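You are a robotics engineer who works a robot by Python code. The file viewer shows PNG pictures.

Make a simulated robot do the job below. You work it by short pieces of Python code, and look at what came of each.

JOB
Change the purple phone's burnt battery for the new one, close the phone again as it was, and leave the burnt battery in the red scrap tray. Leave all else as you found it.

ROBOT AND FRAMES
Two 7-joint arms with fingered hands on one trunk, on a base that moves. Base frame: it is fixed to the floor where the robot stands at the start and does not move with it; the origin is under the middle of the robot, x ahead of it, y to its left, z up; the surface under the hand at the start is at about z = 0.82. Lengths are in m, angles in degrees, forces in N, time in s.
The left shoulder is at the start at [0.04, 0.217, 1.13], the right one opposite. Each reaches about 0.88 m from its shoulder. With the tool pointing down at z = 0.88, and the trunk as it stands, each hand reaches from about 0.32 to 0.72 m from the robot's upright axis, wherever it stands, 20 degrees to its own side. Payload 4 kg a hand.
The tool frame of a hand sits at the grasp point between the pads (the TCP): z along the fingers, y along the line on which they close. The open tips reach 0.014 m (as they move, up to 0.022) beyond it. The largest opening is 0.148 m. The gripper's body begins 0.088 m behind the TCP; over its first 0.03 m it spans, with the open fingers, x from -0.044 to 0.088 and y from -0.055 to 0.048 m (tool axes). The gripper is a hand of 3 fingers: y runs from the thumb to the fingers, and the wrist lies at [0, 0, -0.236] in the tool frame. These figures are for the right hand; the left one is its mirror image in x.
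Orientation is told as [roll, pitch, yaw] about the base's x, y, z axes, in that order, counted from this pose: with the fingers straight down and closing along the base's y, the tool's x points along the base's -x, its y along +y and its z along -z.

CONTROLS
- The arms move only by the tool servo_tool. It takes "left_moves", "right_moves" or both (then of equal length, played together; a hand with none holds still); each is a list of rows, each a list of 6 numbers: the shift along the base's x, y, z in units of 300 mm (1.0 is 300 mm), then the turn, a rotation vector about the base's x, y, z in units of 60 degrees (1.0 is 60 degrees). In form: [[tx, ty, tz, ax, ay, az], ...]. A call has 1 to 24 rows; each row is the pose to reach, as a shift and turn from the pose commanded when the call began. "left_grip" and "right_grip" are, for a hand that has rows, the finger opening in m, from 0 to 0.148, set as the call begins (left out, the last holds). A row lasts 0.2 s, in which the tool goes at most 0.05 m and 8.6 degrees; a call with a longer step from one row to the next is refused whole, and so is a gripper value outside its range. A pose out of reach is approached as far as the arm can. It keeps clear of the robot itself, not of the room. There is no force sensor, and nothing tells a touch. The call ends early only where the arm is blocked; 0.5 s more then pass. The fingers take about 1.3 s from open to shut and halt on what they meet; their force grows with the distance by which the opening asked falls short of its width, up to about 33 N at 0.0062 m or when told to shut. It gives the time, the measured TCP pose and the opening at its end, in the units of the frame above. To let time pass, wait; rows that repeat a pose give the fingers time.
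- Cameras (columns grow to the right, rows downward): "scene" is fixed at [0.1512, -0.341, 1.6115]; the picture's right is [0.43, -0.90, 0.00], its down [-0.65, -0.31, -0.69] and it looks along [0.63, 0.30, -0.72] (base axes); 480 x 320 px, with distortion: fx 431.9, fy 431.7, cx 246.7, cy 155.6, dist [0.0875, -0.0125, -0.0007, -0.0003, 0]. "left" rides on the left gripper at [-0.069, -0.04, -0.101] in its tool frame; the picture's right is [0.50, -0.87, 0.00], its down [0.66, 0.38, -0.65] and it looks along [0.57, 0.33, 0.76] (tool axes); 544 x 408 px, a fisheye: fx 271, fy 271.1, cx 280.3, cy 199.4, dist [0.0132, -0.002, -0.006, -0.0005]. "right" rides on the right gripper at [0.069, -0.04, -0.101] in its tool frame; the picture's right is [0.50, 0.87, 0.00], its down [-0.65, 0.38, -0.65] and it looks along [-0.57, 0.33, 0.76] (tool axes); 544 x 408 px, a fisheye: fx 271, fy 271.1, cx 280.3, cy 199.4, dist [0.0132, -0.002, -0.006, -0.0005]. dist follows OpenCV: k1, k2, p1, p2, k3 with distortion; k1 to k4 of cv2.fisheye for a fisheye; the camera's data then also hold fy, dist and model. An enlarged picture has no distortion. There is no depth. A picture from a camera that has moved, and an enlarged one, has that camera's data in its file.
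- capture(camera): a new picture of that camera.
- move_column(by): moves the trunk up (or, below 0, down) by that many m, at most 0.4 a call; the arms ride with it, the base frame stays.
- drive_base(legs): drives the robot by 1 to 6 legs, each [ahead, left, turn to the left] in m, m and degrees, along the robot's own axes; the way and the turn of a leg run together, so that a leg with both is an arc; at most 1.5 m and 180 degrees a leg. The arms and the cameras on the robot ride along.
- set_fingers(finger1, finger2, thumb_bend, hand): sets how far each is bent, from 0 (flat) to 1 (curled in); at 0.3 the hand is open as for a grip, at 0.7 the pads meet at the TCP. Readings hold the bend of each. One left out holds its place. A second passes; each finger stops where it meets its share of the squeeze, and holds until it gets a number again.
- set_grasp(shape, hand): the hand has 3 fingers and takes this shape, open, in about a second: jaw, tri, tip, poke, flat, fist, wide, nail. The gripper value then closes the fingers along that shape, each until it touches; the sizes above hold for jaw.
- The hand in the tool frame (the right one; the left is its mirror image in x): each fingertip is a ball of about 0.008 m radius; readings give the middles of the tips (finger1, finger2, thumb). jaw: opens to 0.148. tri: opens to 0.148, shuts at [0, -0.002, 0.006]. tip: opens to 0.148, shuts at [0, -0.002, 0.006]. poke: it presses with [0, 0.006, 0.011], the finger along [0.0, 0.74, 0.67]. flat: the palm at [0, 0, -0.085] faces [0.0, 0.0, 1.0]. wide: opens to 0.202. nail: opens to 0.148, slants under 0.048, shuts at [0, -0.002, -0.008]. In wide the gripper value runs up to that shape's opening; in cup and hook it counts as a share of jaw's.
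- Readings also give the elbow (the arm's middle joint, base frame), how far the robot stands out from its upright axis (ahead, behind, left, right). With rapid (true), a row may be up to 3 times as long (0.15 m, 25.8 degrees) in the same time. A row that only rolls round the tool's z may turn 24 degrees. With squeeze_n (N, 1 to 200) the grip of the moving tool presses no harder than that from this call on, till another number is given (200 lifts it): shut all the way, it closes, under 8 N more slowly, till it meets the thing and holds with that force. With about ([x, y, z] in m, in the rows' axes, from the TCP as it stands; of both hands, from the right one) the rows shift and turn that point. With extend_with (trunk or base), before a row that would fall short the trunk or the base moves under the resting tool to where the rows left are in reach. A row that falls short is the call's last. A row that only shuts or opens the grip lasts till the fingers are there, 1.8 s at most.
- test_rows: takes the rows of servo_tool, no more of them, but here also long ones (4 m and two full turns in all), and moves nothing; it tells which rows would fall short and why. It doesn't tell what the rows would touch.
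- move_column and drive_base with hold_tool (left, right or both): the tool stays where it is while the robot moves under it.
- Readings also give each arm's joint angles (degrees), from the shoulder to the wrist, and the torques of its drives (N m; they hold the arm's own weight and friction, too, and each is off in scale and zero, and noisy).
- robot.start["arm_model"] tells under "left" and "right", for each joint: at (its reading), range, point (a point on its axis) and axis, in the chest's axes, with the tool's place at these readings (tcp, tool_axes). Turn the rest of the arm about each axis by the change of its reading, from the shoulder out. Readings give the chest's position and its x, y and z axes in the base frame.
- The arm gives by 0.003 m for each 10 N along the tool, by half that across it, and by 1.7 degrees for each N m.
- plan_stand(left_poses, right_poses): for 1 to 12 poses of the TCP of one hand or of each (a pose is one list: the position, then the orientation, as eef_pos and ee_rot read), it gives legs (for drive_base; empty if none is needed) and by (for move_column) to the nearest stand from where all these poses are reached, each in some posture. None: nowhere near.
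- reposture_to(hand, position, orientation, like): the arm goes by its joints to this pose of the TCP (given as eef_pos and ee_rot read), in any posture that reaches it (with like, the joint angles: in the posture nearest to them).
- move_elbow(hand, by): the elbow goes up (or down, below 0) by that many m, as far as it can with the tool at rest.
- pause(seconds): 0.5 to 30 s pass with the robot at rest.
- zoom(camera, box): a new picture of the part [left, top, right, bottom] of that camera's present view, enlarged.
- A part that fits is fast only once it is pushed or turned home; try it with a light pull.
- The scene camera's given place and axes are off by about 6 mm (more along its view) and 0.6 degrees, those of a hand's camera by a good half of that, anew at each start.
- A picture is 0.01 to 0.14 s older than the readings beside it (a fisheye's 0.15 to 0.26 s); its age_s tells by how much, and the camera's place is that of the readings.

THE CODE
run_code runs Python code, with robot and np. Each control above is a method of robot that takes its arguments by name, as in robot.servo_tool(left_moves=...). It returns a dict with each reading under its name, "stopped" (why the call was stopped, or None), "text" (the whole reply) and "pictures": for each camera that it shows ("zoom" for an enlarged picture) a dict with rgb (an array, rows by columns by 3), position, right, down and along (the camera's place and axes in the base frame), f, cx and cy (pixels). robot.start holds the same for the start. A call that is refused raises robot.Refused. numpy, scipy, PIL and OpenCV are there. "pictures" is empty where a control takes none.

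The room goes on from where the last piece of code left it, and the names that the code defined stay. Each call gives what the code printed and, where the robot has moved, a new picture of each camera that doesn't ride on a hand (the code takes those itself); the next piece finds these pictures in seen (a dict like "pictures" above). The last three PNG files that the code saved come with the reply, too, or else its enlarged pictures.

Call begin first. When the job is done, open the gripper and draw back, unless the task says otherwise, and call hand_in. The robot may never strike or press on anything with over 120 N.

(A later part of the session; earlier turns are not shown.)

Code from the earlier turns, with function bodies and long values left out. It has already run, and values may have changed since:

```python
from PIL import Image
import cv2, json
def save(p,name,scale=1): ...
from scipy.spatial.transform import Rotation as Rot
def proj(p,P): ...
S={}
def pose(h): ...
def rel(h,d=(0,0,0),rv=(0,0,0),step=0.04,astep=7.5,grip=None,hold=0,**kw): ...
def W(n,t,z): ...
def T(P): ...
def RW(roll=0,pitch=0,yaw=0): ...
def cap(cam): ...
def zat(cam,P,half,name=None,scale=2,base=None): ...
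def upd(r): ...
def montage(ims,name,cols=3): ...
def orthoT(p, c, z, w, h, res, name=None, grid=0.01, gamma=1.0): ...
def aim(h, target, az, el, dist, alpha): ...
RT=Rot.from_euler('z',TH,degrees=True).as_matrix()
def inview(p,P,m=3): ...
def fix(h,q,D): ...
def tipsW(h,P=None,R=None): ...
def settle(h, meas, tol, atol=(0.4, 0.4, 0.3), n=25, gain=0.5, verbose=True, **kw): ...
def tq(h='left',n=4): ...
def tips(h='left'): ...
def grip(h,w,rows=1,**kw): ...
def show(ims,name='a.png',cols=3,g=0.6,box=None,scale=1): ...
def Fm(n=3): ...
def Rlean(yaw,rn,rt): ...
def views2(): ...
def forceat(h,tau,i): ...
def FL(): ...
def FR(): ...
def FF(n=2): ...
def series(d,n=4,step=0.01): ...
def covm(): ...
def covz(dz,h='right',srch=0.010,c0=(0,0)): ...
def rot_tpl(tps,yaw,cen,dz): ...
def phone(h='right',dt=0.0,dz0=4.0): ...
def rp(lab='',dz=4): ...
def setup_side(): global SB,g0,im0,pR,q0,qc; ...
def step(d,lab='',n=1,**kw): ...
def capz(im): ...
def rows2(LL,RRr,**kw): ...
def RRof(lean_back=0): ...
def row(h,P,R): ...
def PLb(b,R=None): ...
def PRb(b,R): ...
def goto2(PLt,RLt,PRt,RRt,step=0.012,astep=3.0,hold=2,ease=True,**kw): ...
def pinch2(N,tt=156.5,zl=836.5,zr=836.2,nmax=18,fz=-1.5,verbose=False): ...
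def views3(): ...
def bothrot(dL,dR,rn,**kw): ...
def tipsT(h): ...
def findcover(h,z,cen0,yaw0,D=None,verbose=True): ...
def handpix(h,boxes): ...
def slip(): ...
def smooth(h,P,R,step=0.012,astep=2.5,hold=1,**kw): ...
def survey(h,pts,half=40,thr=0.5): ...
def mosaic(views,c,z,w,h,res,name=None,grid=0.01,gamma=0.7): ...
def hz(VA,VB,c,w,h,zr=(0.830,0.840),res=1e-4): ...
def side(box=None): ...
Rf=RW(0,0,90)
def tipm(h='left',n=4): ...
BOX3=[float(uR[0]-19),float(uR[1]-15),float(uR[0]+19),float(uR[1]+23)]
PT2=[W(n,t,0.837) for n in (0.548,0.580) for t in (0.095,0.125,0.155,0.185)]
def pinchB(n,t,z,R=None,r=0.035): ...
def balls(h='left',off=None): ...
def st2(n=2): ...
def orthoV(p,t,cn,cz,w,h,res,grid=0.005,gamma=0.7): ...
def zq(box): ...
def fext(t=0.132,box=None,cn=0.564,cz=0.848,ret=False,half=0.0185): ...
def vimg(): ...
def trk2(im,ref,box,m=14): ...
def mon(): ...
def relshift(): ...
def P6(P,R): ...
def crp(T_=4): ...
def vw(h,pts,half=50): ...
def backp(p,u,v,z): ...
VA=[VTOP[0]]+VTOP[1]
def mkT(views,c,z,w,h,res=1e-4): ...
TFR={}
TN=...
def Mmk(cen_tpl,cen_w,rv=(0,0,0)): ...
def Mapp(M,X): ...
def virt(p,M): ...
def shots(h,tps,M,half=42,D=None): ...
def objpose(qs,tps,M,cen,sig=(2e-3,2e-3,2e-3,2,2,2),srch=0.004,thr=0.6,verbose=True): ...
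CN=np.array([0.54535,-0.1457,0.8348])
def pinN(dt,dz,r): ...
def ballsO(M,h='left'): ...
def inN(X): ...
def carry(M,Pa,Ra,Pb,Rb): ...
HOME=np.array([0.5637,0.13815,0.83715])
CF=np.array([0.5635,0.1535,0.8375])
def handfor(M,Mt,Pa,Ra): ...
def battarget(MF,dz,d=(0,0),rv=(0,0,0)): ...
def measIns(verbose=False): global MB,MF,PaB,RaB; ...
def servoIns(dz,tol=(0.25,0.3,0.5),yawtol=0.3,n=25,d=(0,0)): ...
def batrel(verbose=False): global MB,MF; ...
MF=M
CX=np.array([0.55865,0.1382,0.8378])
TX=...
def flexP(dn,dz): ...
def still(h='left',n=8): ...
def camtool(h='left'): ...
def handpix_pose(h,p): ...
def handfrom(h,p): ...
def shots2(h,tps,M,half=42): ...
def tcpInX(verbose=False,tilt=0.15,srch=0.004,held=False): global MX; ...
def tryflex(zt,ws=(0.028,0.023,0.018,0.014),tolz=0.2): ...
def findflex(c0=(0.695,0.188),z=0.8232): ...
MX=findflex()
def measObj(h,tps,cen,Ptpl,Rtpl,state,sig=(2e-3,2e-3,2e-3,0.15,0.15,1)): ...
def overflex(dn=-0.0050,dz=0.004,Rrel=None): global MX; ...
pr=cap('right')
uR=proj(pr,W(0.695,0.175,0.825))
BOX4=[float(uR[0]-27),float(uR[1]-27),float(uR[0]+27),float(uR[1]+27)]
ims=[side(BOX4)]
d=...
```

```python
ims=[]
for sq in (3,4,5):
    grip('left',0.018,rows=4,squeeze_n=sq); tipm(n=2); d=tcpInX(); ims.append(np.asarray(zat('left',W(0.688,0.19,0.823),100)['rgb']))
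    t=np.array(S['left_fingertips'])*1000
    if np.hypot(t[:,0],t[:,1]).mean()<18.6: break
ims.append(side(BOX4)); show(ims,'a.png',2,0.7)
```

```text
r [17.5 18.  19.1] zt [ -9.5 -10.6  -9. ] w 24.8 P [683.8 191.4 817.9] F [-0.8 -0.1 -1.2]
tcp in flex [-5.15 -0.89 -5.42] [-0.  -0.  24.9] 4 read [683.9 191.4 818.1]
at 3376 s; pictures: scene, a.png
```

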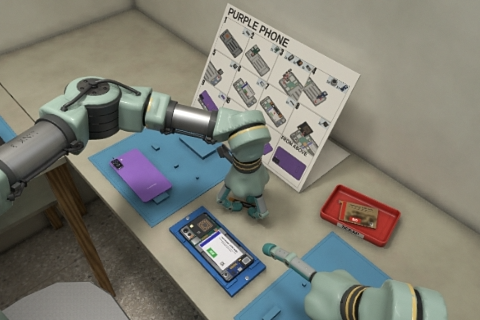

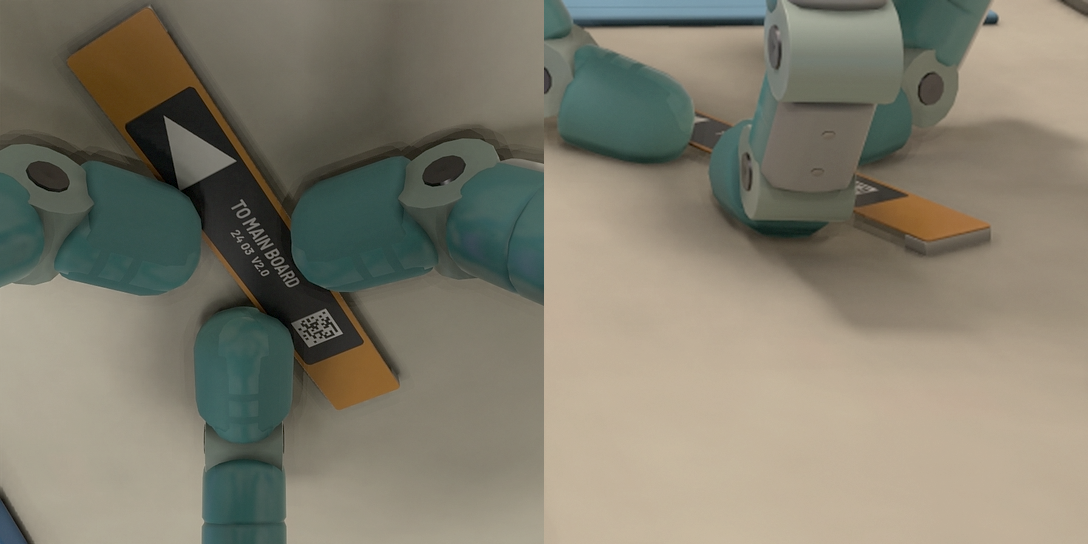

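```python
ims=[]
for i in range(6):
    upd(robot.move_column(by=0.001)); still(); tipm(n=1); d=tcpInX(); ims.append(side(BOX4))
show(ims,'a.png',3,0.7); save(zat('left',W(0.688,0.19,0.825),120),'b.png',2)
```

```text
r [15.1 15.8 17. ] zt [-8.9 -9.1 -9.3] w 18.9 P [684.8 189.5 820.1] F [-0.6 -0.2 -1.2]
tcp in flex [-4.09 -0.78 -3.75] [-0.1 -0.  24.8] 4 read [684.8 189.5 820.1]
r [15.1 15.8 17. ] zt [-8.9 -9.1 -9.3] w 18.9 P [684.8 189.5 820.1] F [-0.6 -0.4 -2. ]
tcp in flex [-4.15 -0.89 -3.92] [-0.  -0.  24.8] 4 read [684.8 189.5 820.1]
r [15.6 15.8 16. ] zt [-8.  -9.1 -8.4] w 17.2 P [682.3 190.8 821.4] F [-0.2 -0.6 -1.8]
tcp in flex [-4.16 -0.8  -3.05] [-0.  -0.  24.6] 4 read [682.3 190.8 821.4]
r [15.6 16.1 17.6] zt [-8.  -9.8 -8.3] w 16.9 P [684.  190.7 821.1] F [-0.1 -0.1  0. ]
tcp in flex [-4.44 -0.76 -2.6 ] [-0.  -0.  24.7] 4 read [684.  190.7 821.1]
r [15.6 16.1 17.6] zt [-8.  -9.8 -8.3] w 16.9 P [682.4 189.6 822.3] F [-0.  -0.2  0.2]
tcp in flex [-4.47 -0.77 -2.64] [-0.  -0.  24.7] 4 read [682.4 189.6 822.3]
r [15.6 16.1 17.6] zt [-8.  -9.8 -8.3] w 16.9 P [682.2 191.2 823.8] F [ 0.1 -0.3  0. ]
tcp in flex [-4.44 -0.71 -2.54] [ 0.   0.  24.7] 4 read [682.2 191.2 823.8]
at 3396 s; pictures: scene, a.png, b.png
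```

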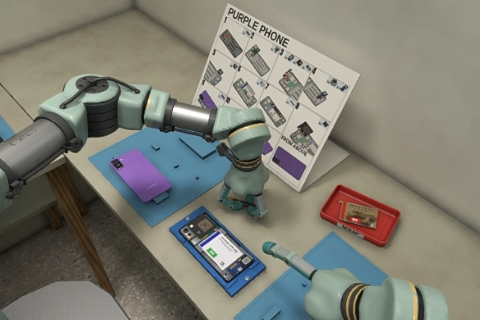

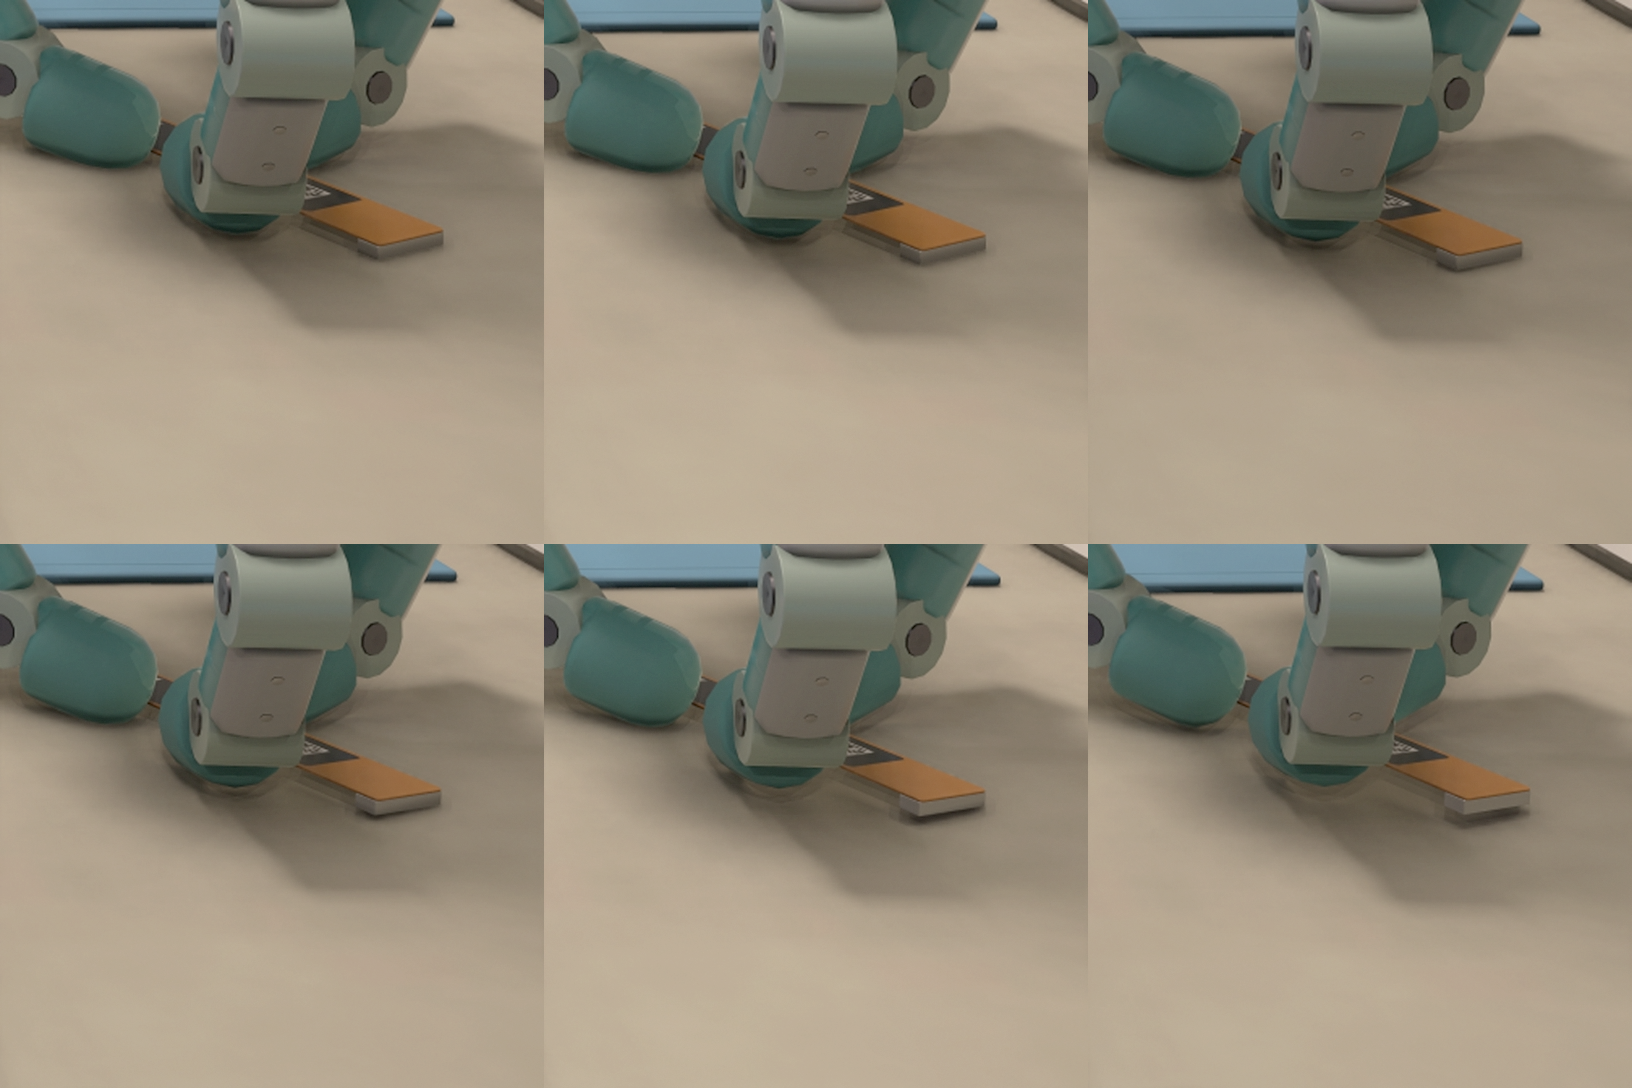

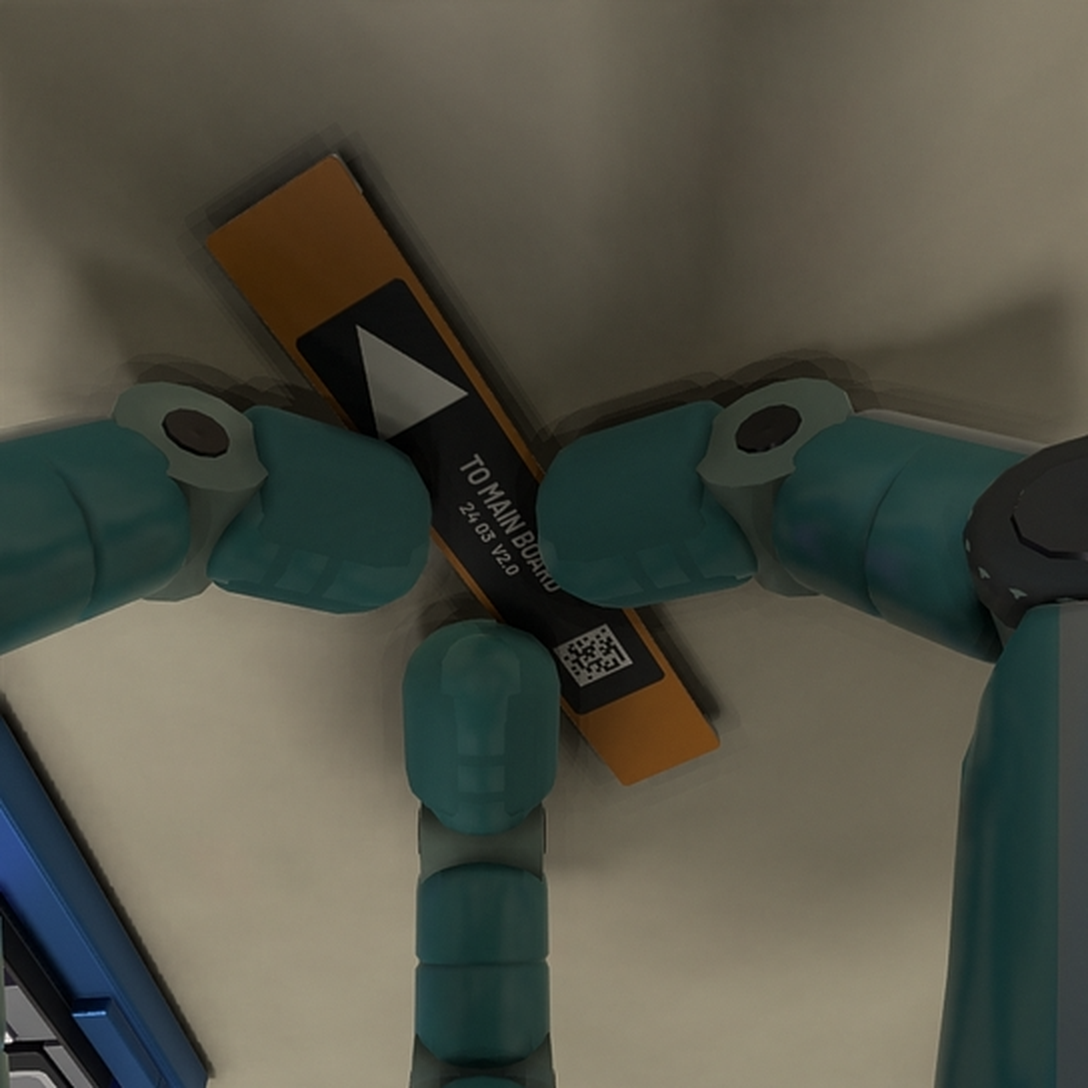

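```python
def heldX(verbose=False,tilt=2):
    global MX,PX,RX
    p=cap('left'); P,R=handfrom('left',p); Mg=carry(MX,PX,RX,P,R)
    qs,P,R=shots2('left',TX,Mg); MX,k=objpose(qs,TX,Mg,CX,sig=(1e-3,1e-3,1e-3,tilt,tilt,2),verbose=verbose,thr=0.5,srch=0.003); PX,RX=P,R
    d=(MX[0].T@(T(P)-MX[1])-CX)*1000
    if verbose: print('tcp in flex',d.round(2),Rot.from_matrix(MX[0]).as_euler('zyx',degrees=True).round(1),k)
    return k
PX,RX=handfrom('left',cap('left'))
upd(robot.move_column(by=0.005)); still(); heldX(True); ims=[side(BOX4)]
upd(robot.pause(seconds=3)); heldX(True)
d=(MX[0].T@(T(PX)-MX[1])-CX)*1000
if abs(d[2]+2.5)<1.5:
    Pa,Ra=pose('left'); smooth('left',Pa+W(0,0,0.022),Ra,step=0.004); still(); heldX(True)
    yaw=Rot.from_matrix(MX[0]).as_euler('zyx',degrees=True)[0]
    Rn2=RT@Rot.from_euler('z',-yaw-0.25,degrees=True).as_matrix()@RT.T@RX
    smooth('left',W(0.5547,0.137,0.851),Rn2,step=0.007,astep=1.5); still(); heldX(True); tips('left')
ims.append(side(BOX3)); show(ims,'a.png',2,0.7); save(cap('left'),'b.png',2)
```

```text
obj [('tri', 0.87), ('txt', 0.82), ('qr', 0.86), ('lab', 0.71)] rms 0.013 cen [686.94 191.47 831.47] rv [-0.18 -0.13 24.76]
tcp in flex [-4.37 -0.6  -2.33] [24.8 -0.2 -0.1] 4
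  obj [('tri', 0.87), ('txt', 0.82), ('qr', 0.86), ('lab', 0.72)] rms 0.013 cen [686.92 191.39 831.36] rv [-0.27 -0.13 24.78]
tcp in flex [-4.32 -0.53 -2.23] [24.8 -0.2 -0.2] 4
  obj [('tri', 0.87), ('txt', 0.82), ('qr', 0.86), ('lab', 0.65)] rms 0.013 cen [686.36 191.94 853.22] rv [-0.3  -0.05 24.78]
tcp in flex [-4.31 -0.5  -2.19] [24.8 -0.1 -0.3] 4
  obj [('tri', 0.87), ('txt', 0.84), ('qr', 0.85), ('lab', 0.74)] rms 0.013 cen [561.03 137.1  853.94] rv [-0.09  0.05 -0.27]
tcp in flex [-4.32 -0.51 -2.21] [-0.3  0.1 -0.1] 4
nail [[-13.8, 7.3, -8.0], [13.7, 8.4, -9.8], [-0.3, -17.6, -8.3]] r [15.6 16.1 17.6] [0.71, 0.71, 0.59] 0.0169
at 3413 s; pictures: scene, a.png, b.png
```

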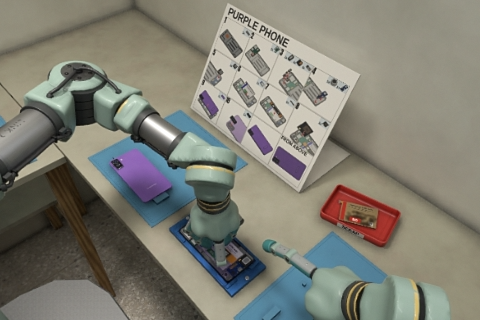

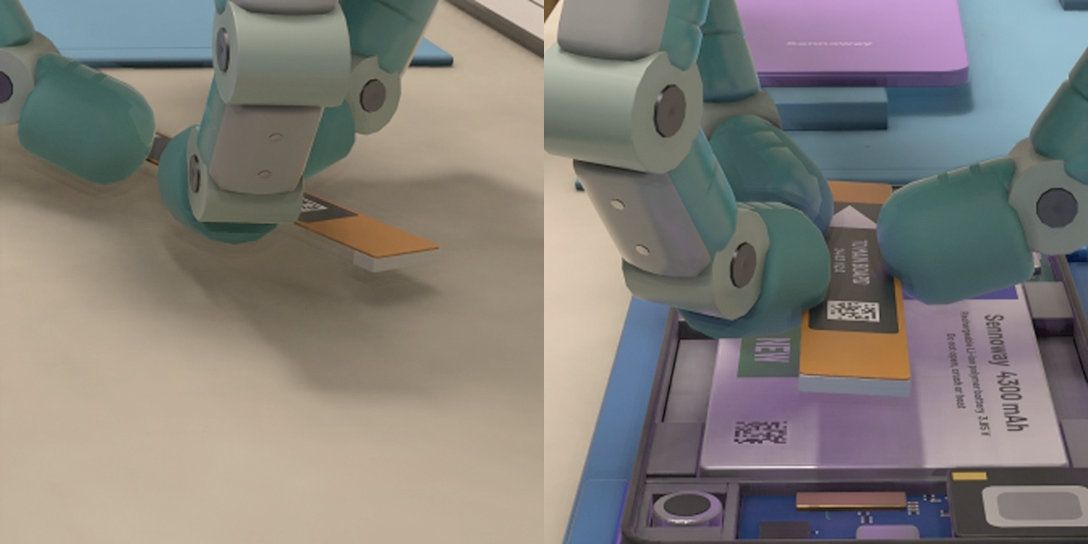

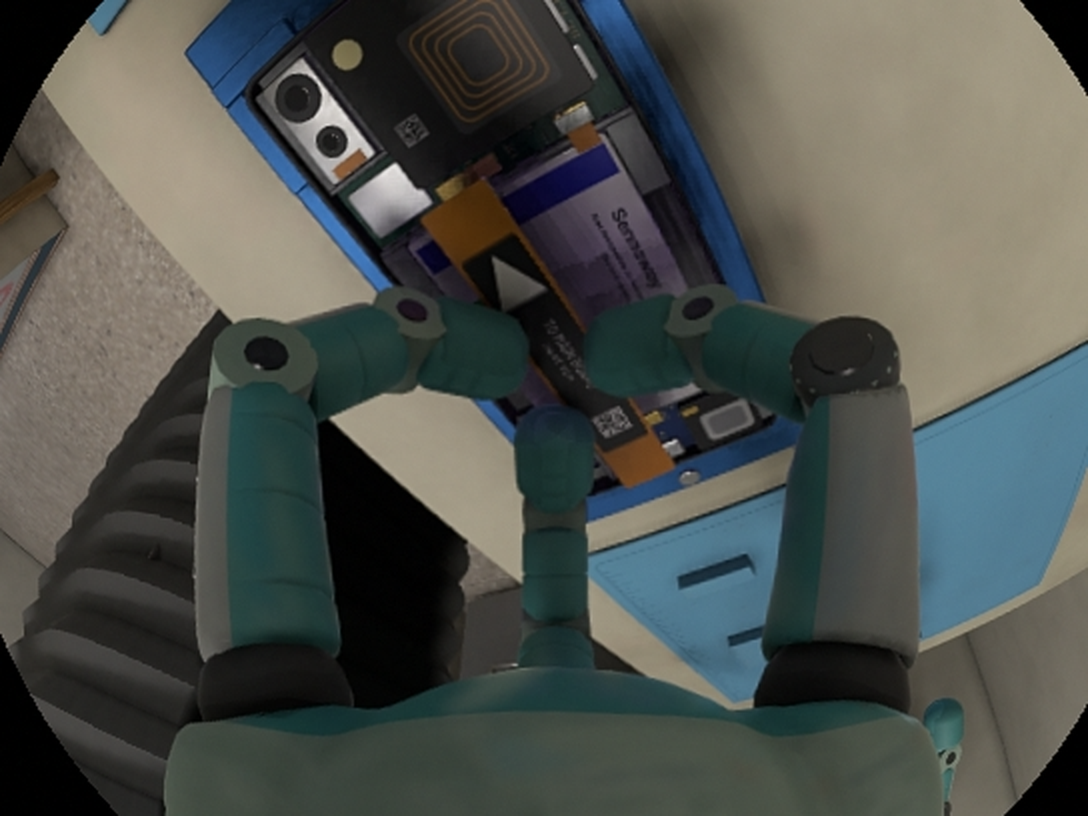

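```python
TFR3={k:TFR[k] for k in ('cqr','coil','spk','dot','lens1')}
def measFx(verbose=False):
    global MX,MF,PX,RX
    still('left',4); p=cap('left'); P,R=handfrom('left',p); Mg=carry(MX,PX,RX,P,R)
    def sh(tps,M):
        qs=[]
        for k,v in tps.items():
            X=W(*Mapp(M,v['c']))
            if not inview(p,X,8) or any(inview(q,X,110) for q in qs): continue
            q=dict(zat('left',X,42,base=p)); q['position']=p['position']; qs.append(fix('left',q,np.zeros(6)))
        return qs
    MX,k1=objpose(sh(TX,Mg),TX,Mg,CX,sig=(1e-3,1e-3,1e-3,1,1,2),verbose=verbose,thr=0.5,srch=0.003); PX,RX=P,R
    Mf=Mmk(CF,Mapp(MF,CF),(0,0,Rot.from_matrix(MF[0]).as_rotvec(degrees=True)[2]))
    MF,k2=objpose(sh(TFR3,Mf),TFR3,Mf,CF,sig=(2e-3,2e-3,2e-3,0.15,0.15,0.6),verbose=verbose,srch=0.004)
    c=MF[0].T@(Mapp(MX,CX)-MF[1])-CX; rv=Rot.from_matrix(MF[0].T@MX[0]).as_rotvec(degrees=True)
    return c*1000,rv,(k1,k2)
def servoFx(dz,tol=(0.25,0.3,0.6),yawtol=0.25,n=22,d=(0,0)):
    for i in range(n):
        c,rv,k=measFx(i==0); e=np.array([d[0],d[1],dz])-c
        ok=np.all(np.abs(e)<=tol) and abs(rv[2])<=yawtol
        print(i,c.round(2),rv.round(2),k,'OK' if ok else '')
        if ok or i==n-1: return ok
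        g=np.where(np.abs(e)>2,(np.abs(e)-1)/np.maximum(np.abs(e),1e-9),0.5)
        rel('left',RT@(e*g/1000),RT@np.array([0,0,-0.4*rv[2]]),step=0.002,hold=2)
servoFx(5.0)
uR=proj(cap('right'),W(0.560,0.105,0.840)); BOX8=[float(uR[0]-18),float(uR[1]-18),float(uR[0]+18),float(uR[1]+18)]
qv=fix('right',zq(BOX8),np.zeros(6)); Image.fromarray(orthoV(qv,0.0905,0.560,0.838,0.036,0.020,3.5e-5,grid=0.002)).save('a.png')
save(zat('left',W(0.559,0.183,0.838),40),'b.png',2)
```

```text
obj [('tri', 0.87), ('txt', 0.84), ('qr', 0.85), ('lab', 0.74)] rms 0.013 cen [561.04 137.11 853.97] rv [-0.08  0.06 -0.26]
  obj [('cqr', 0.97), ('coil', 0.96), ('spk', 0.98), ('dot', 0.99), ('lens1', 0.89)] rms 0.016 cen [565.25 152.8  836.77] rv [-0.12 -0.07 -0.25]
0 [ 0.72 -0.45 16.87] [ 0.04  0.12 -0.01] (4, 5) 
1 [ 0.53 -0.54  5.86] [-0.01  0.18 -0.01] (4, 5) 
2 [ 0.55 -0.51  5.92] [ 0.01  0.16 -0.01] (4, 5) 
3 [-0.05  0.14  5.56] [ 0.02  0.19 -0.02] (4, 5) OK
at 3422 s; pictures: scene, a.png, b.png
```

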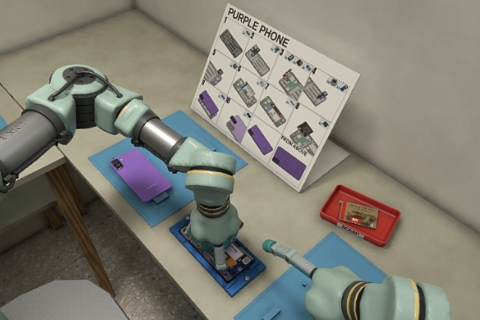

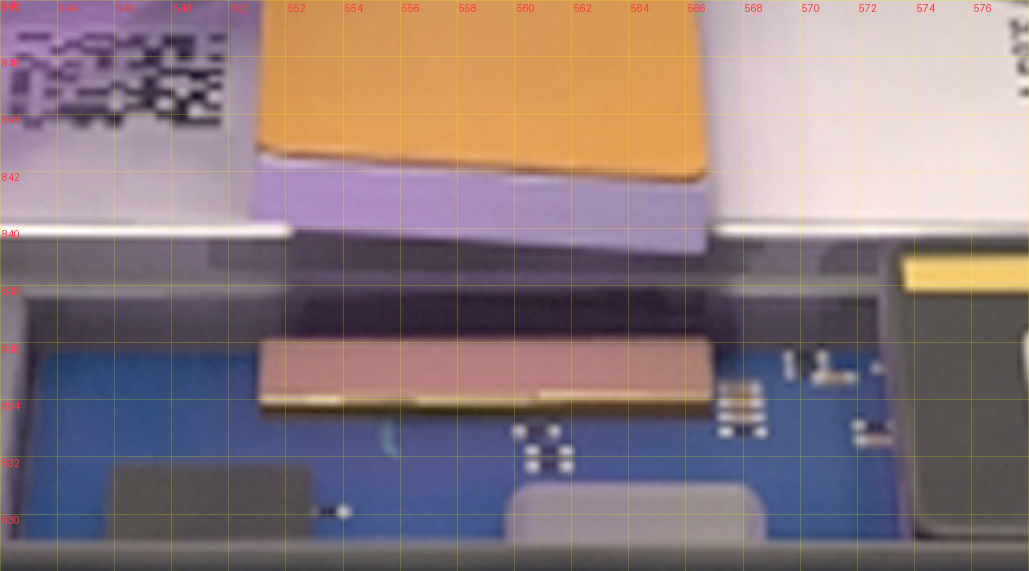

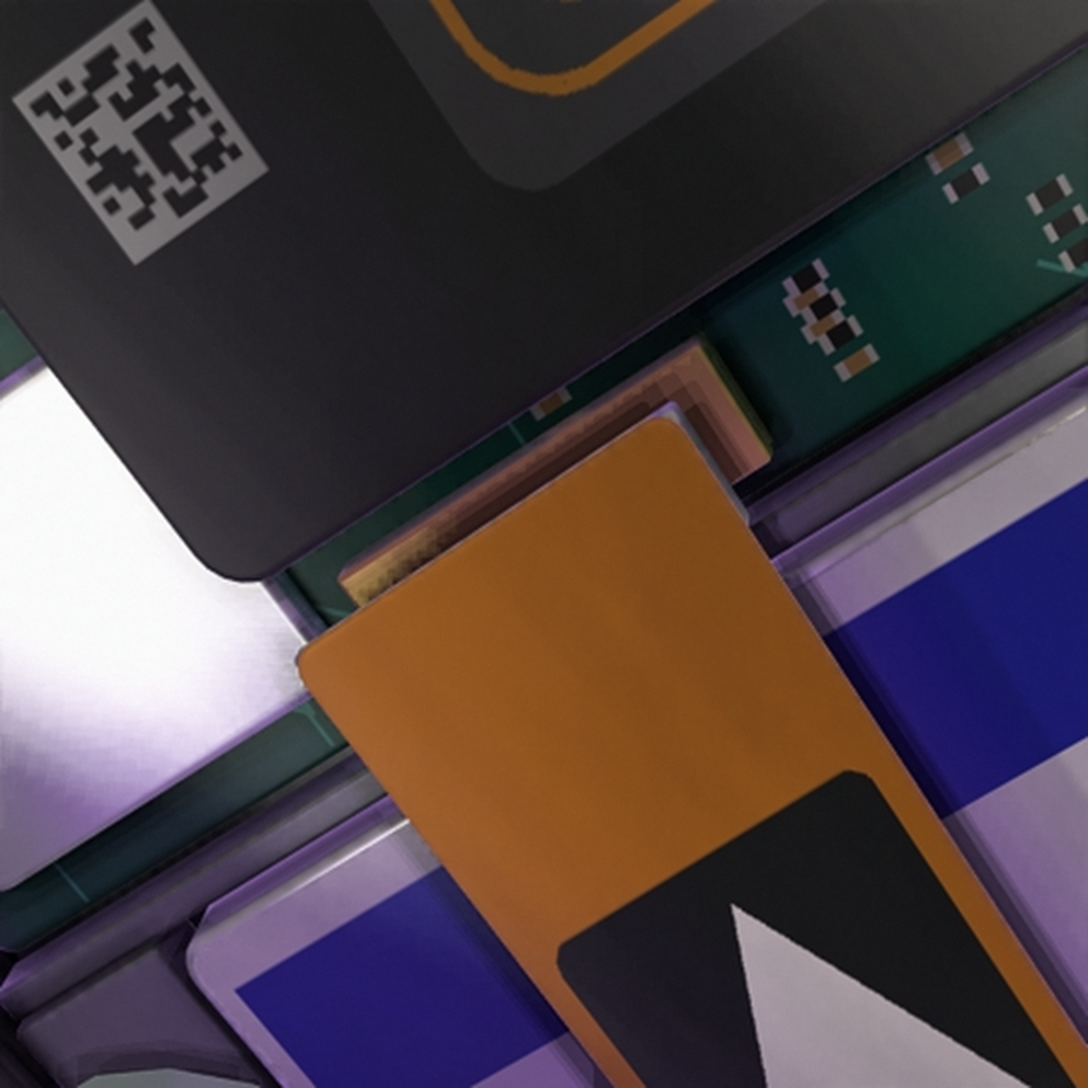

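```python
def vplug(): return orthoV(fix('right',zq(BOX8),np.zeros(6)),0.0905,0.560,0.838,0.036,0.018,5e-5,grid=0)
t0=tq('left',3).mean(0); ims=[]
for dz in (-0.002,-0.0015,-0.001,-0.0007,-0.0007,-0.0007):
    upd(robot.move_column(by=dz)); c,rv,k=measFx(); f=Fm(2); print(c.round(2),rv.round(2),k,f.round(1)); ims.append(vplug())
    if f[2]<-1.5 or c[2]<0.2: break
montage(ims,'a.png',2)
```

```text
[0.32 0.55 3.25] [ 0.07  0.13 -0.03] (4, 5) [ 0.1 -0.1  0.1]
[-0.04  0.24  2.02] [ 0.1   0.07 -0.04] (4, 5) [0.1 0.2 0.3]
[-0.12  0.14  1.35] [0.02 0.17 0.02] (4, 5) [-0.1 -0.2 -0. ]
[-0.1   0.11  0.91] [-0.16  0.15  0.24] (4, 5) [ 0.   1.  -2.9]
at 3437 s; pictures: scene, a.png
```

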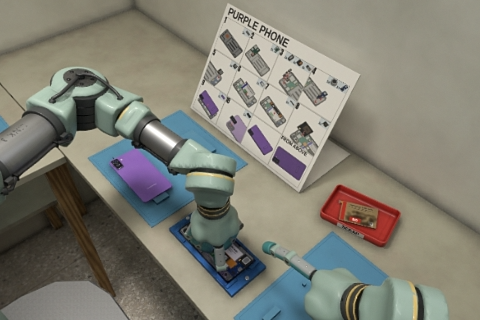

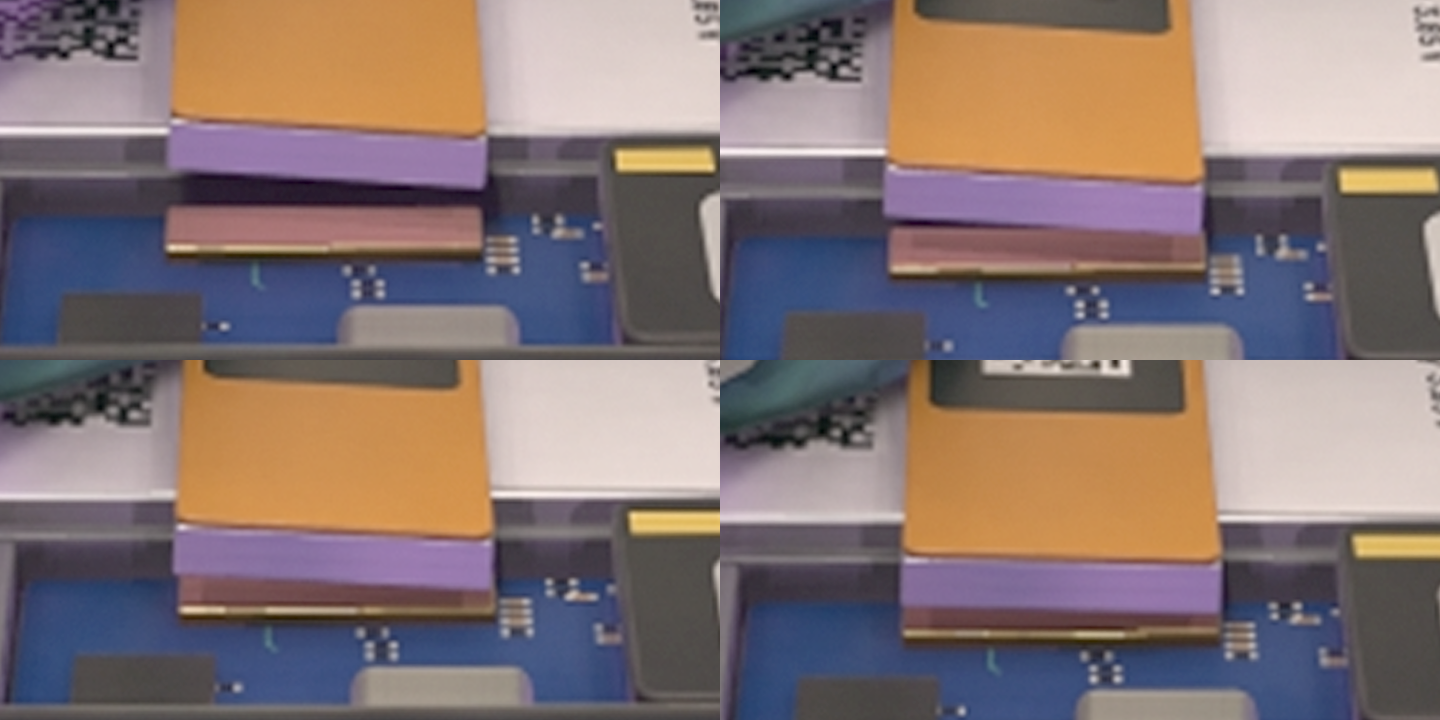

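```python
ims=[]
for w in (0.023,0.029,0.038):
    grip('left',w,rows=3,squeeze_n=10); tipm(n=1); c,rv,k=measFx(); print(c.round(2),rv.round(2),k); ims.append(vplug())
upd(robot.move_column(by=0.005)); PX,RX=handfrom('left',cap('left')); c,rv,k=measFx(); print(c.round(2),rv.round(2),k); ims.append(vplug())
montage(ims,'a.png',2); save(zat('left',W(0.559,0.160,0.838),100),'b.png',2)
```

```text
r [19.9 19.3 20.3] zt [-8.5 -7.8 -7.9] w 23.1 P [554.9 137.5 836. ] F [ 0.  -0.  -1.6]
objpose: nothing matched
[-0.18  0.39  1.33] [-0.18  0.15  0.26] (0, 5)
r [22.1 21.9 21.2] zt [-8.2 -7.6 -8.1] w 28.4 P [555.4 138.1 835.1] F [ 0.3  0.4 -1.6]
[1.11 0.75 0.05] [0.17 0.13 0.69] (4, 5)
r [26.6 25.2 26.4] zt [-8.5 -9.4 -8.1] w 37.3 P [553.8 137.6 835.2] F [ 0.3 -0.6 -0.7]
[ 1.06  0.65 -0.08] [0.21 0.14 0.67] (4, 5)
[1.1  0.69 0.01] [0.2  0.14 0.68] (4, 5)
at 3450 s; pictures: scene, a.png, b.png
```

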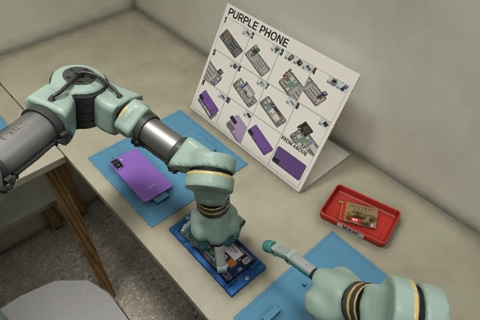

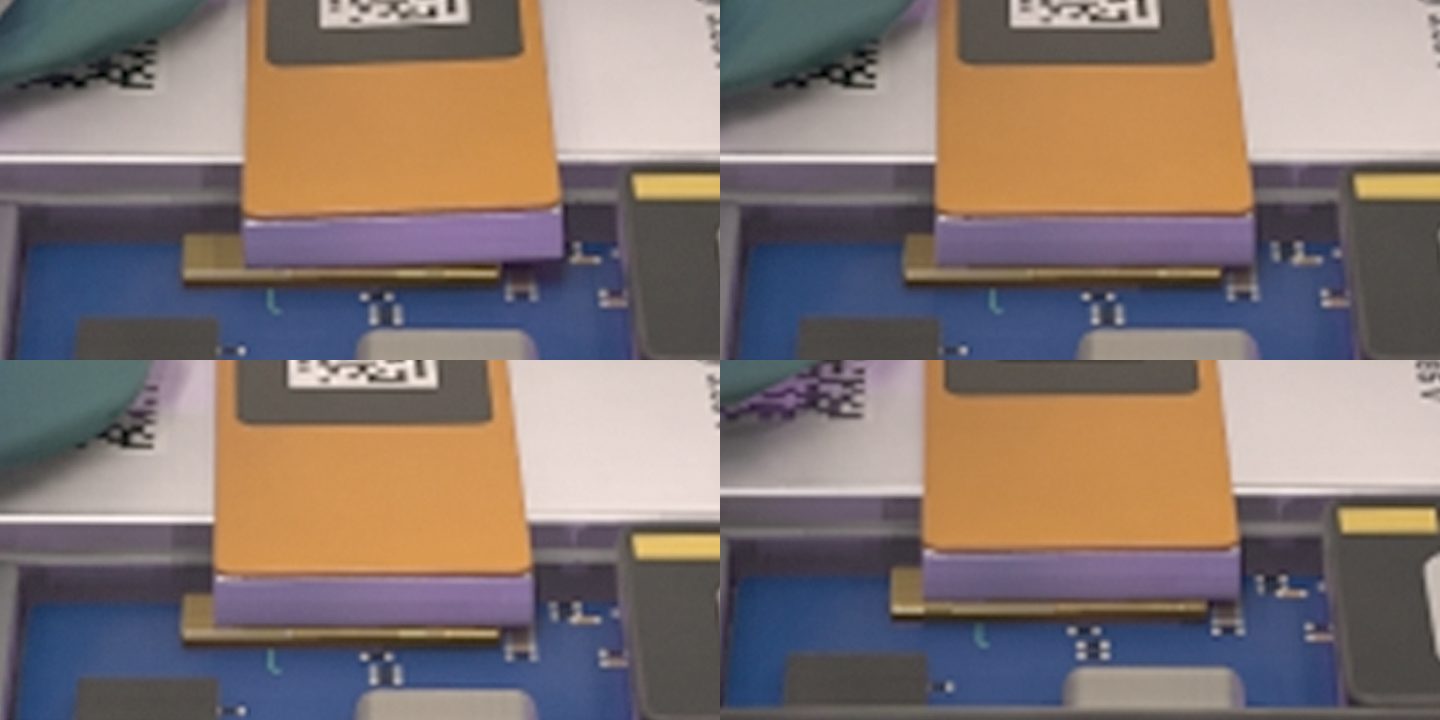

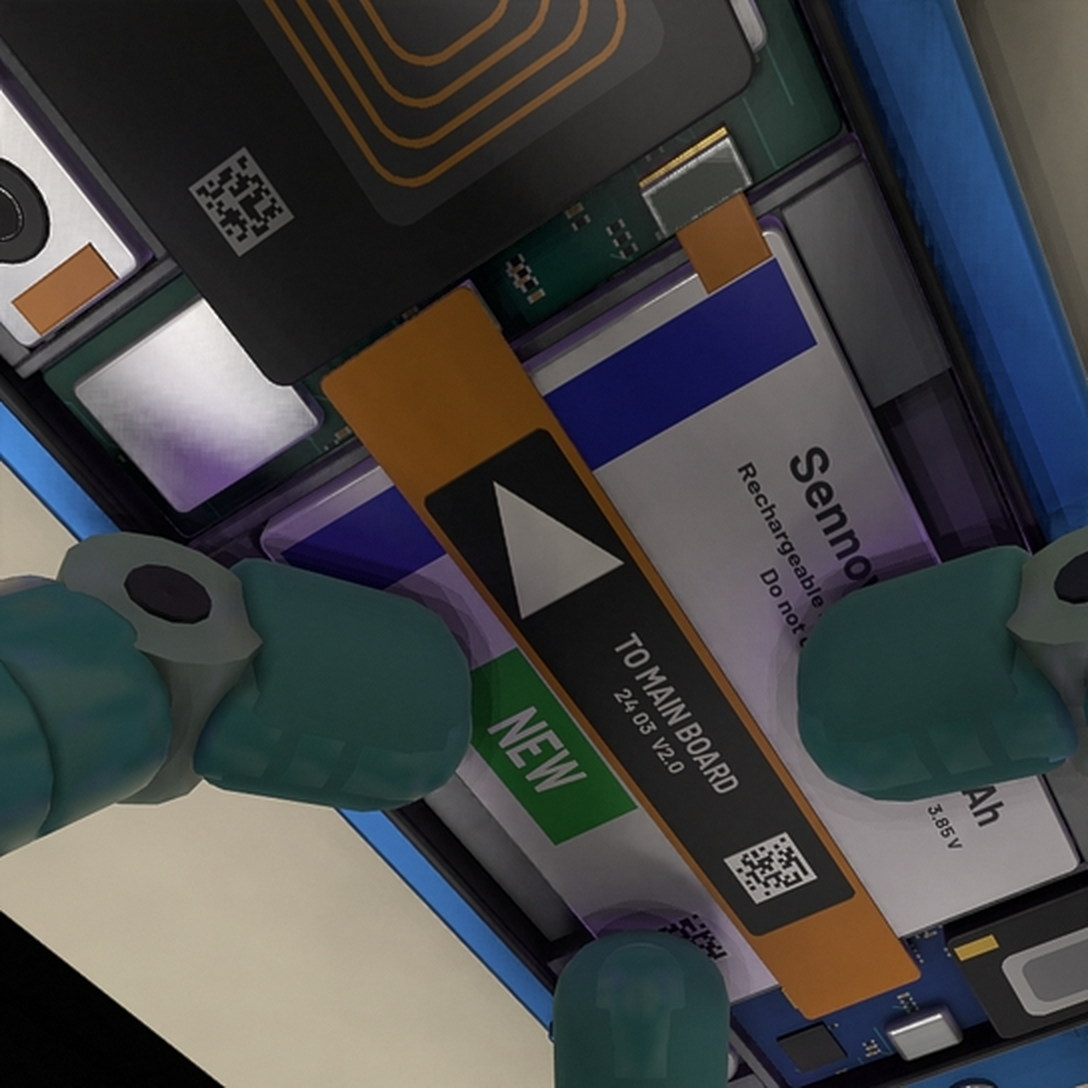

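```python
def flexrel(verbose=False):
    global MX,PX,RX
    MX=(MF[0].copy(),MF[1].copy()); still('left',4); PX,RX=handfrom('left',cap('left')); c,rv,k=measFx(verbose); print('flex',c.round(2),rv.round(2),k); return c,rv
upd(robot.move_column(by=0.005)); grip('left',0.044,rows=3,squeeze_n=200)
Rp=RW(-7,0,90)
def pressP(n,t,zb,r,zt,R): return W(n,t,zb)-R@np.array([0,r/2,zt])
cw=Mapp(MF,CX); print(cw)
smooth('left',pressP(0.5597,0.1382,0.8545,0.030,-0.008,Rp),Rp,step=0.004,astep=2); still(); flexrel(True)
P,R=handfrom('left',cap('left')); bl=np.array([MF[0].T@(T(x)-MF[1]) for x in tipsW('left',P,R)])*1000; print(bl.round(1))
show([side(BOX3)],'a.png',1,0.7,scale=2)
```

```text
[0.5589 0.1383 0.836 ]
  obj [('txt', 0.91), ('qr', 0.99), ('lab', 0.83)] rms 0.004 cen [559.91 137.61 836.23] rv [-0.41 -0.04  0.66]
  obj [('cqr', 0.96), ('coil', 0.97), ('spk', 0.99), ('dot', 0.99), ('lens1', 0.89)] rms 0.019 cen [564.06 152.73 836.83] rv [-0.1  -0.01 -0.2 ]
flex [ 0.75  0.17 -0.92] [-0.31 -0.03  0.87] (3, 5)
[[559.2 164.  856.3]
 [558.3 111.6 857.2]
 [603.3 136.5 861.6]]
at 3457 s; pictures: scene, a.png
```

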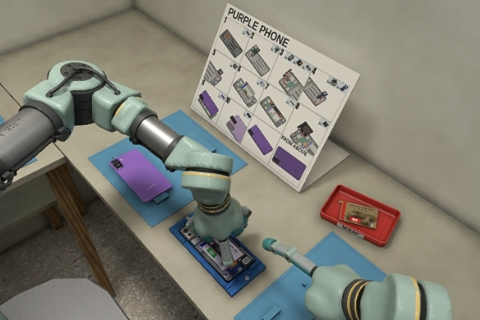

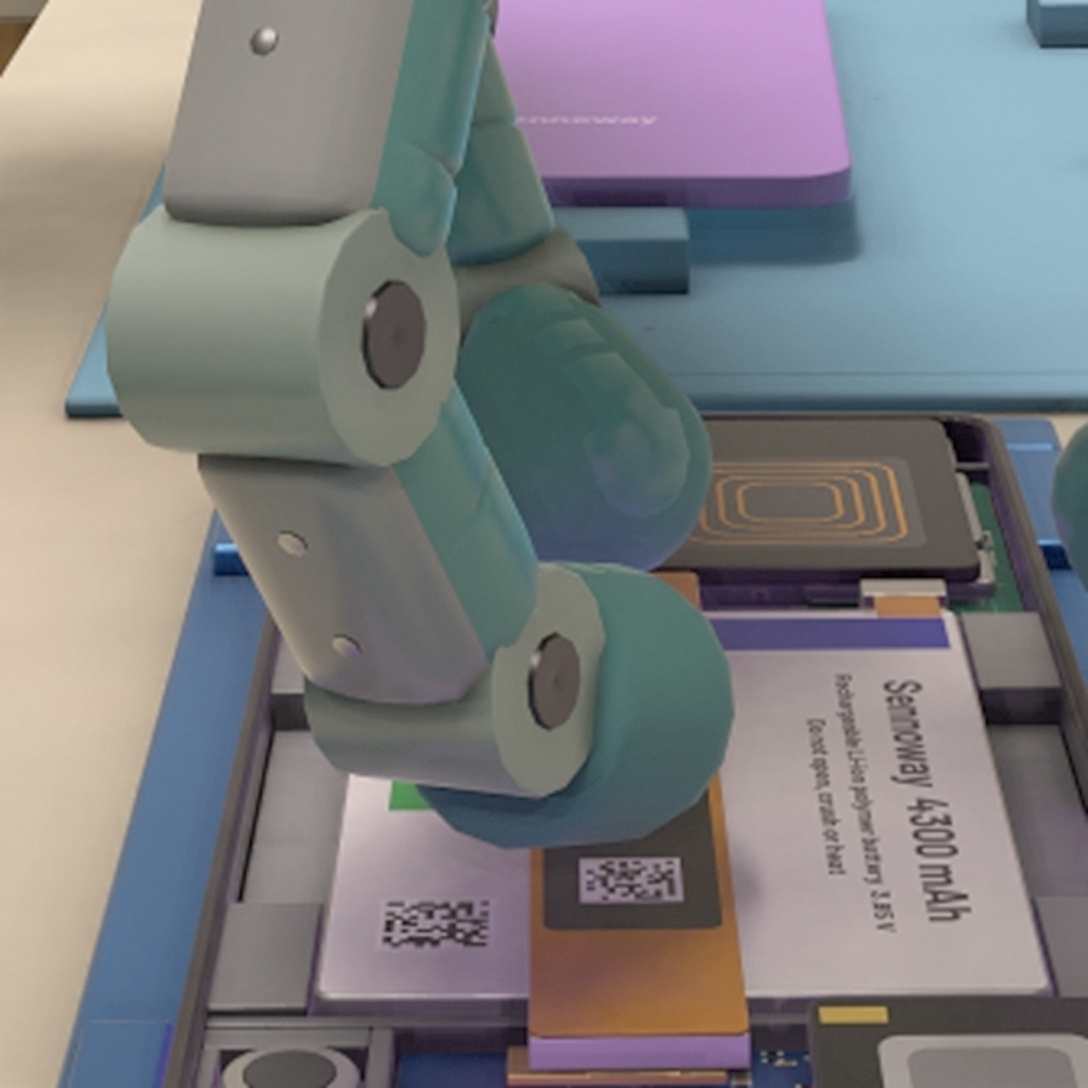

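```python
t0=tq('left',3).mean(0); ims=[]
upd(robot.move_column(by=-0.007)); print(Fm(2).round(1))
for i in range(12):
    upd(robot.move_column(by=-0.0008)); still('left',3); f=Fm(2); print(f.round(1))
    if f[2]<-0.9: ims.append(vplug())
    if f[2]<-7: break
upd(robot.move_column(by=0.004)); upd(robot.move_column(by=0.008)); ims=ims[-5:]+[vplug()]; flexrel()
montage(ims,'a.png',2)
```

```text
[-0.1  0.1  0.8]
[-0.1  0.   0.8]
[-0.3 -0.2  1.1]
[ 0.1 -0.   1. ]
[-0.3 -0.3  0.5]
[-0.1  0.1  0.5]
[-0.1 -0.   0.6]
[ 1.8  0.9 -3.4]
[ 0.6  0.1 -4. ]
[ 2.   0.3 -6.9]
[ 1.9 -0.5 -9.2]
flex [-0.31 -0.46 -0.8 ] [-0.14  0.05  0.82] (2, 5)
at 3498 s; pictures: scene, a.png
```

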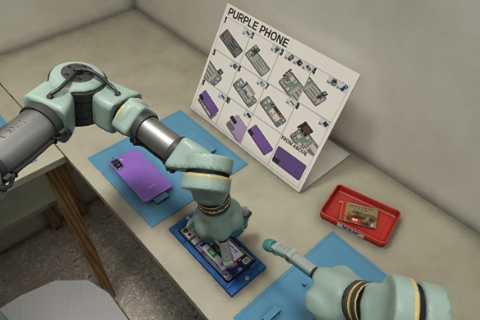

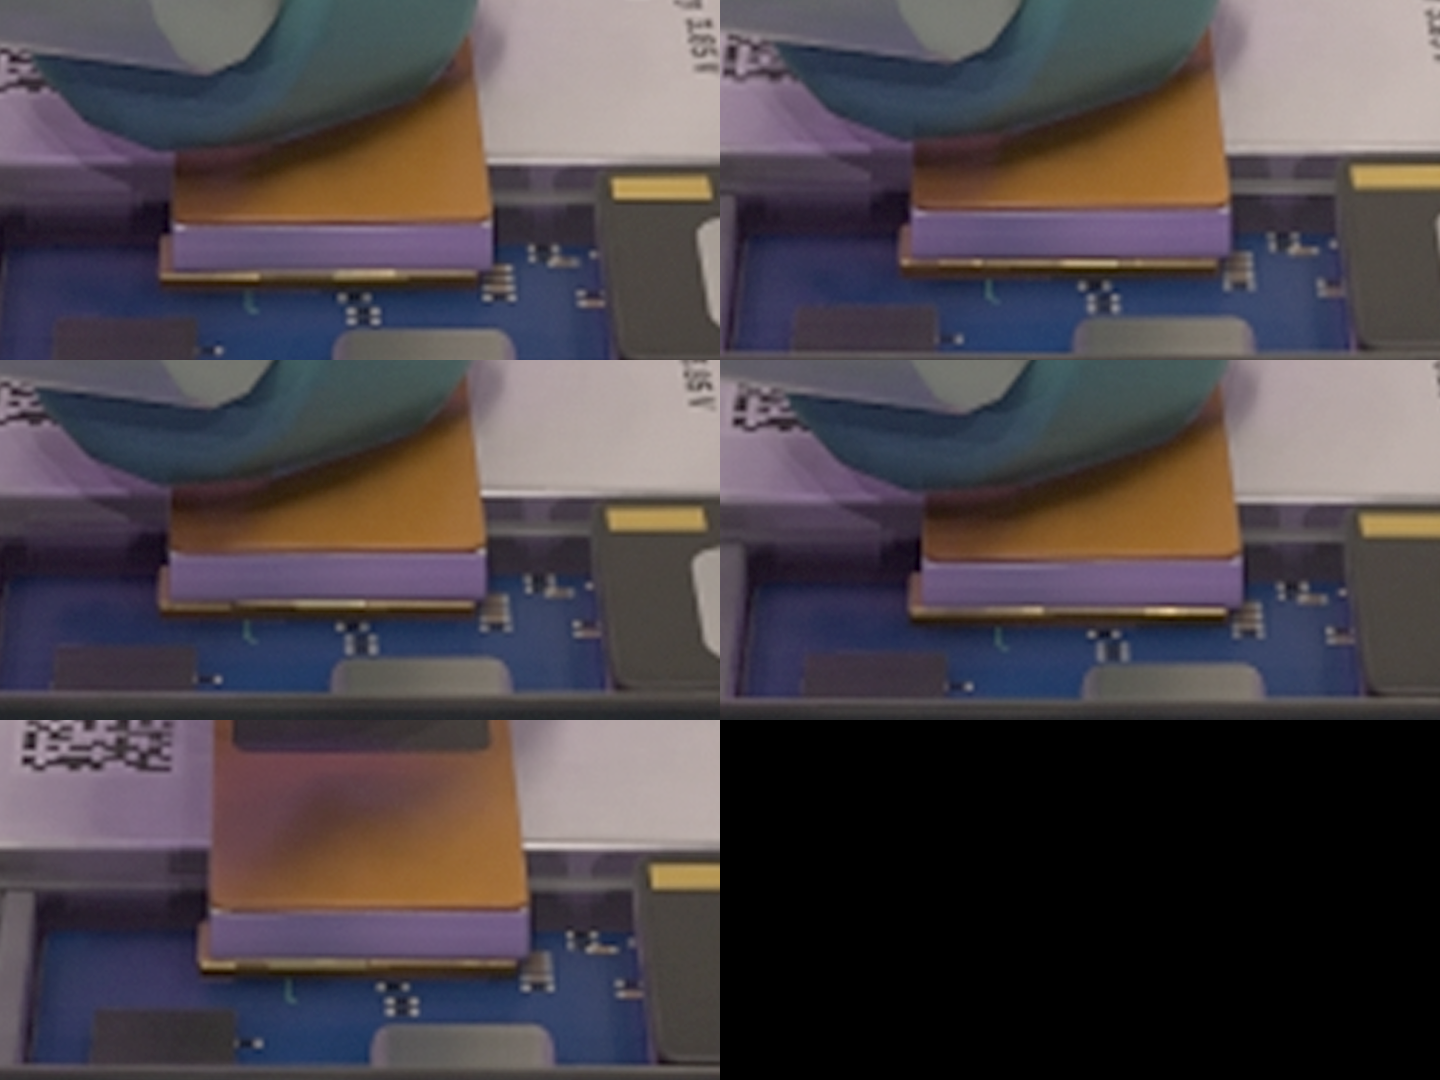

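```python
smooth('left',pose('left')[0]+W(0,0,0.03),Rp,step=0.008)
Pv,Rv=aim('left',W(0.563,0.145,0.837),180,80,0.18,22)
smooth('left',Pv,Rv,step=0.015,astep=5); upd(robot.set_grasp(shape='jaw',hand='left')); still()
def toplook(name='a.png'):
    global MF,MX
    p=cap('left'); 
    Vs=[fix('left',dict(zat('left',X,40,base=p),position=p['position']),np.zeros(6)) for X in PT2+[W(0.560,0.215,0.838),W(0.580,0.21,0.838),W(0.56,0.085,0.838)]]
    MF,k=objpose(Vs,TFR,MF,CF,sig=(2e-3,2e-3,2e-3,0.2,0.2,0.6)); MX,k=objpose(Vs,TX,MF,CX,sig=(2e-3,2e-3,1e-3,0.3,0.3,2))
    print('flex rel',((MF[0].T@(Mapp(MX,CX)-MF[1])-CX)*1000).round(2),Rot.from_matrix(MF[0].T@MX[0]).as_rotvec(degrees=True).round(2))
    Mg=battarget(MF,0); Mb,k=objpose(Vs,TN,Mg,CN); print('bat rel',((MF[0].T@(Mapp(Mb,CN)-MF[1])-HOME)*1000).round(2))
    a=mosaic([virt(q,MF) for q in Vs],(0.563,0.138),0.8378,0.13,0.075,1.1e-4); b=mosaic(VA,(0.563,0.138),0.8378,0.13,0.075,1.1e-4)
    montage([a,b],name,1)
toplook()
```

```text
obj [('cqr', 0.99), ('coil', 0.97), ('spk', 0.99), ('gold', 0.99), ('motor', 0.99), ('chip', 0.98), ('lens1', 0.95), ('dot', 0.99)] rms 0.009 cen [563.73 152.61 838.57] rv [-0.14  0.03 -0.16]
  obj [('tri', 0.98), ('txt', 0.99), ('qr', 0.99), ('lab', 0.92)] rms 0.004 cen [558.81 137.3  838.86] rv [-0.11  0.03  0.56]
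flex rel [-0.02 -0.02 -0.05] [ 0.03 -0.    0.72]
  obj [('qr', 0.99), ('new', 0.95), ('mah', 1.0), ('sen', 0.99), ('txt', 0.99)] rms 0.010 cen [563.94 137.32 838.08] rv [ 0.02 -0.09  7.39]
bat rel [ 0.06  0.07 -0.18]
at 3504 s; pictures: scene, a.png
```

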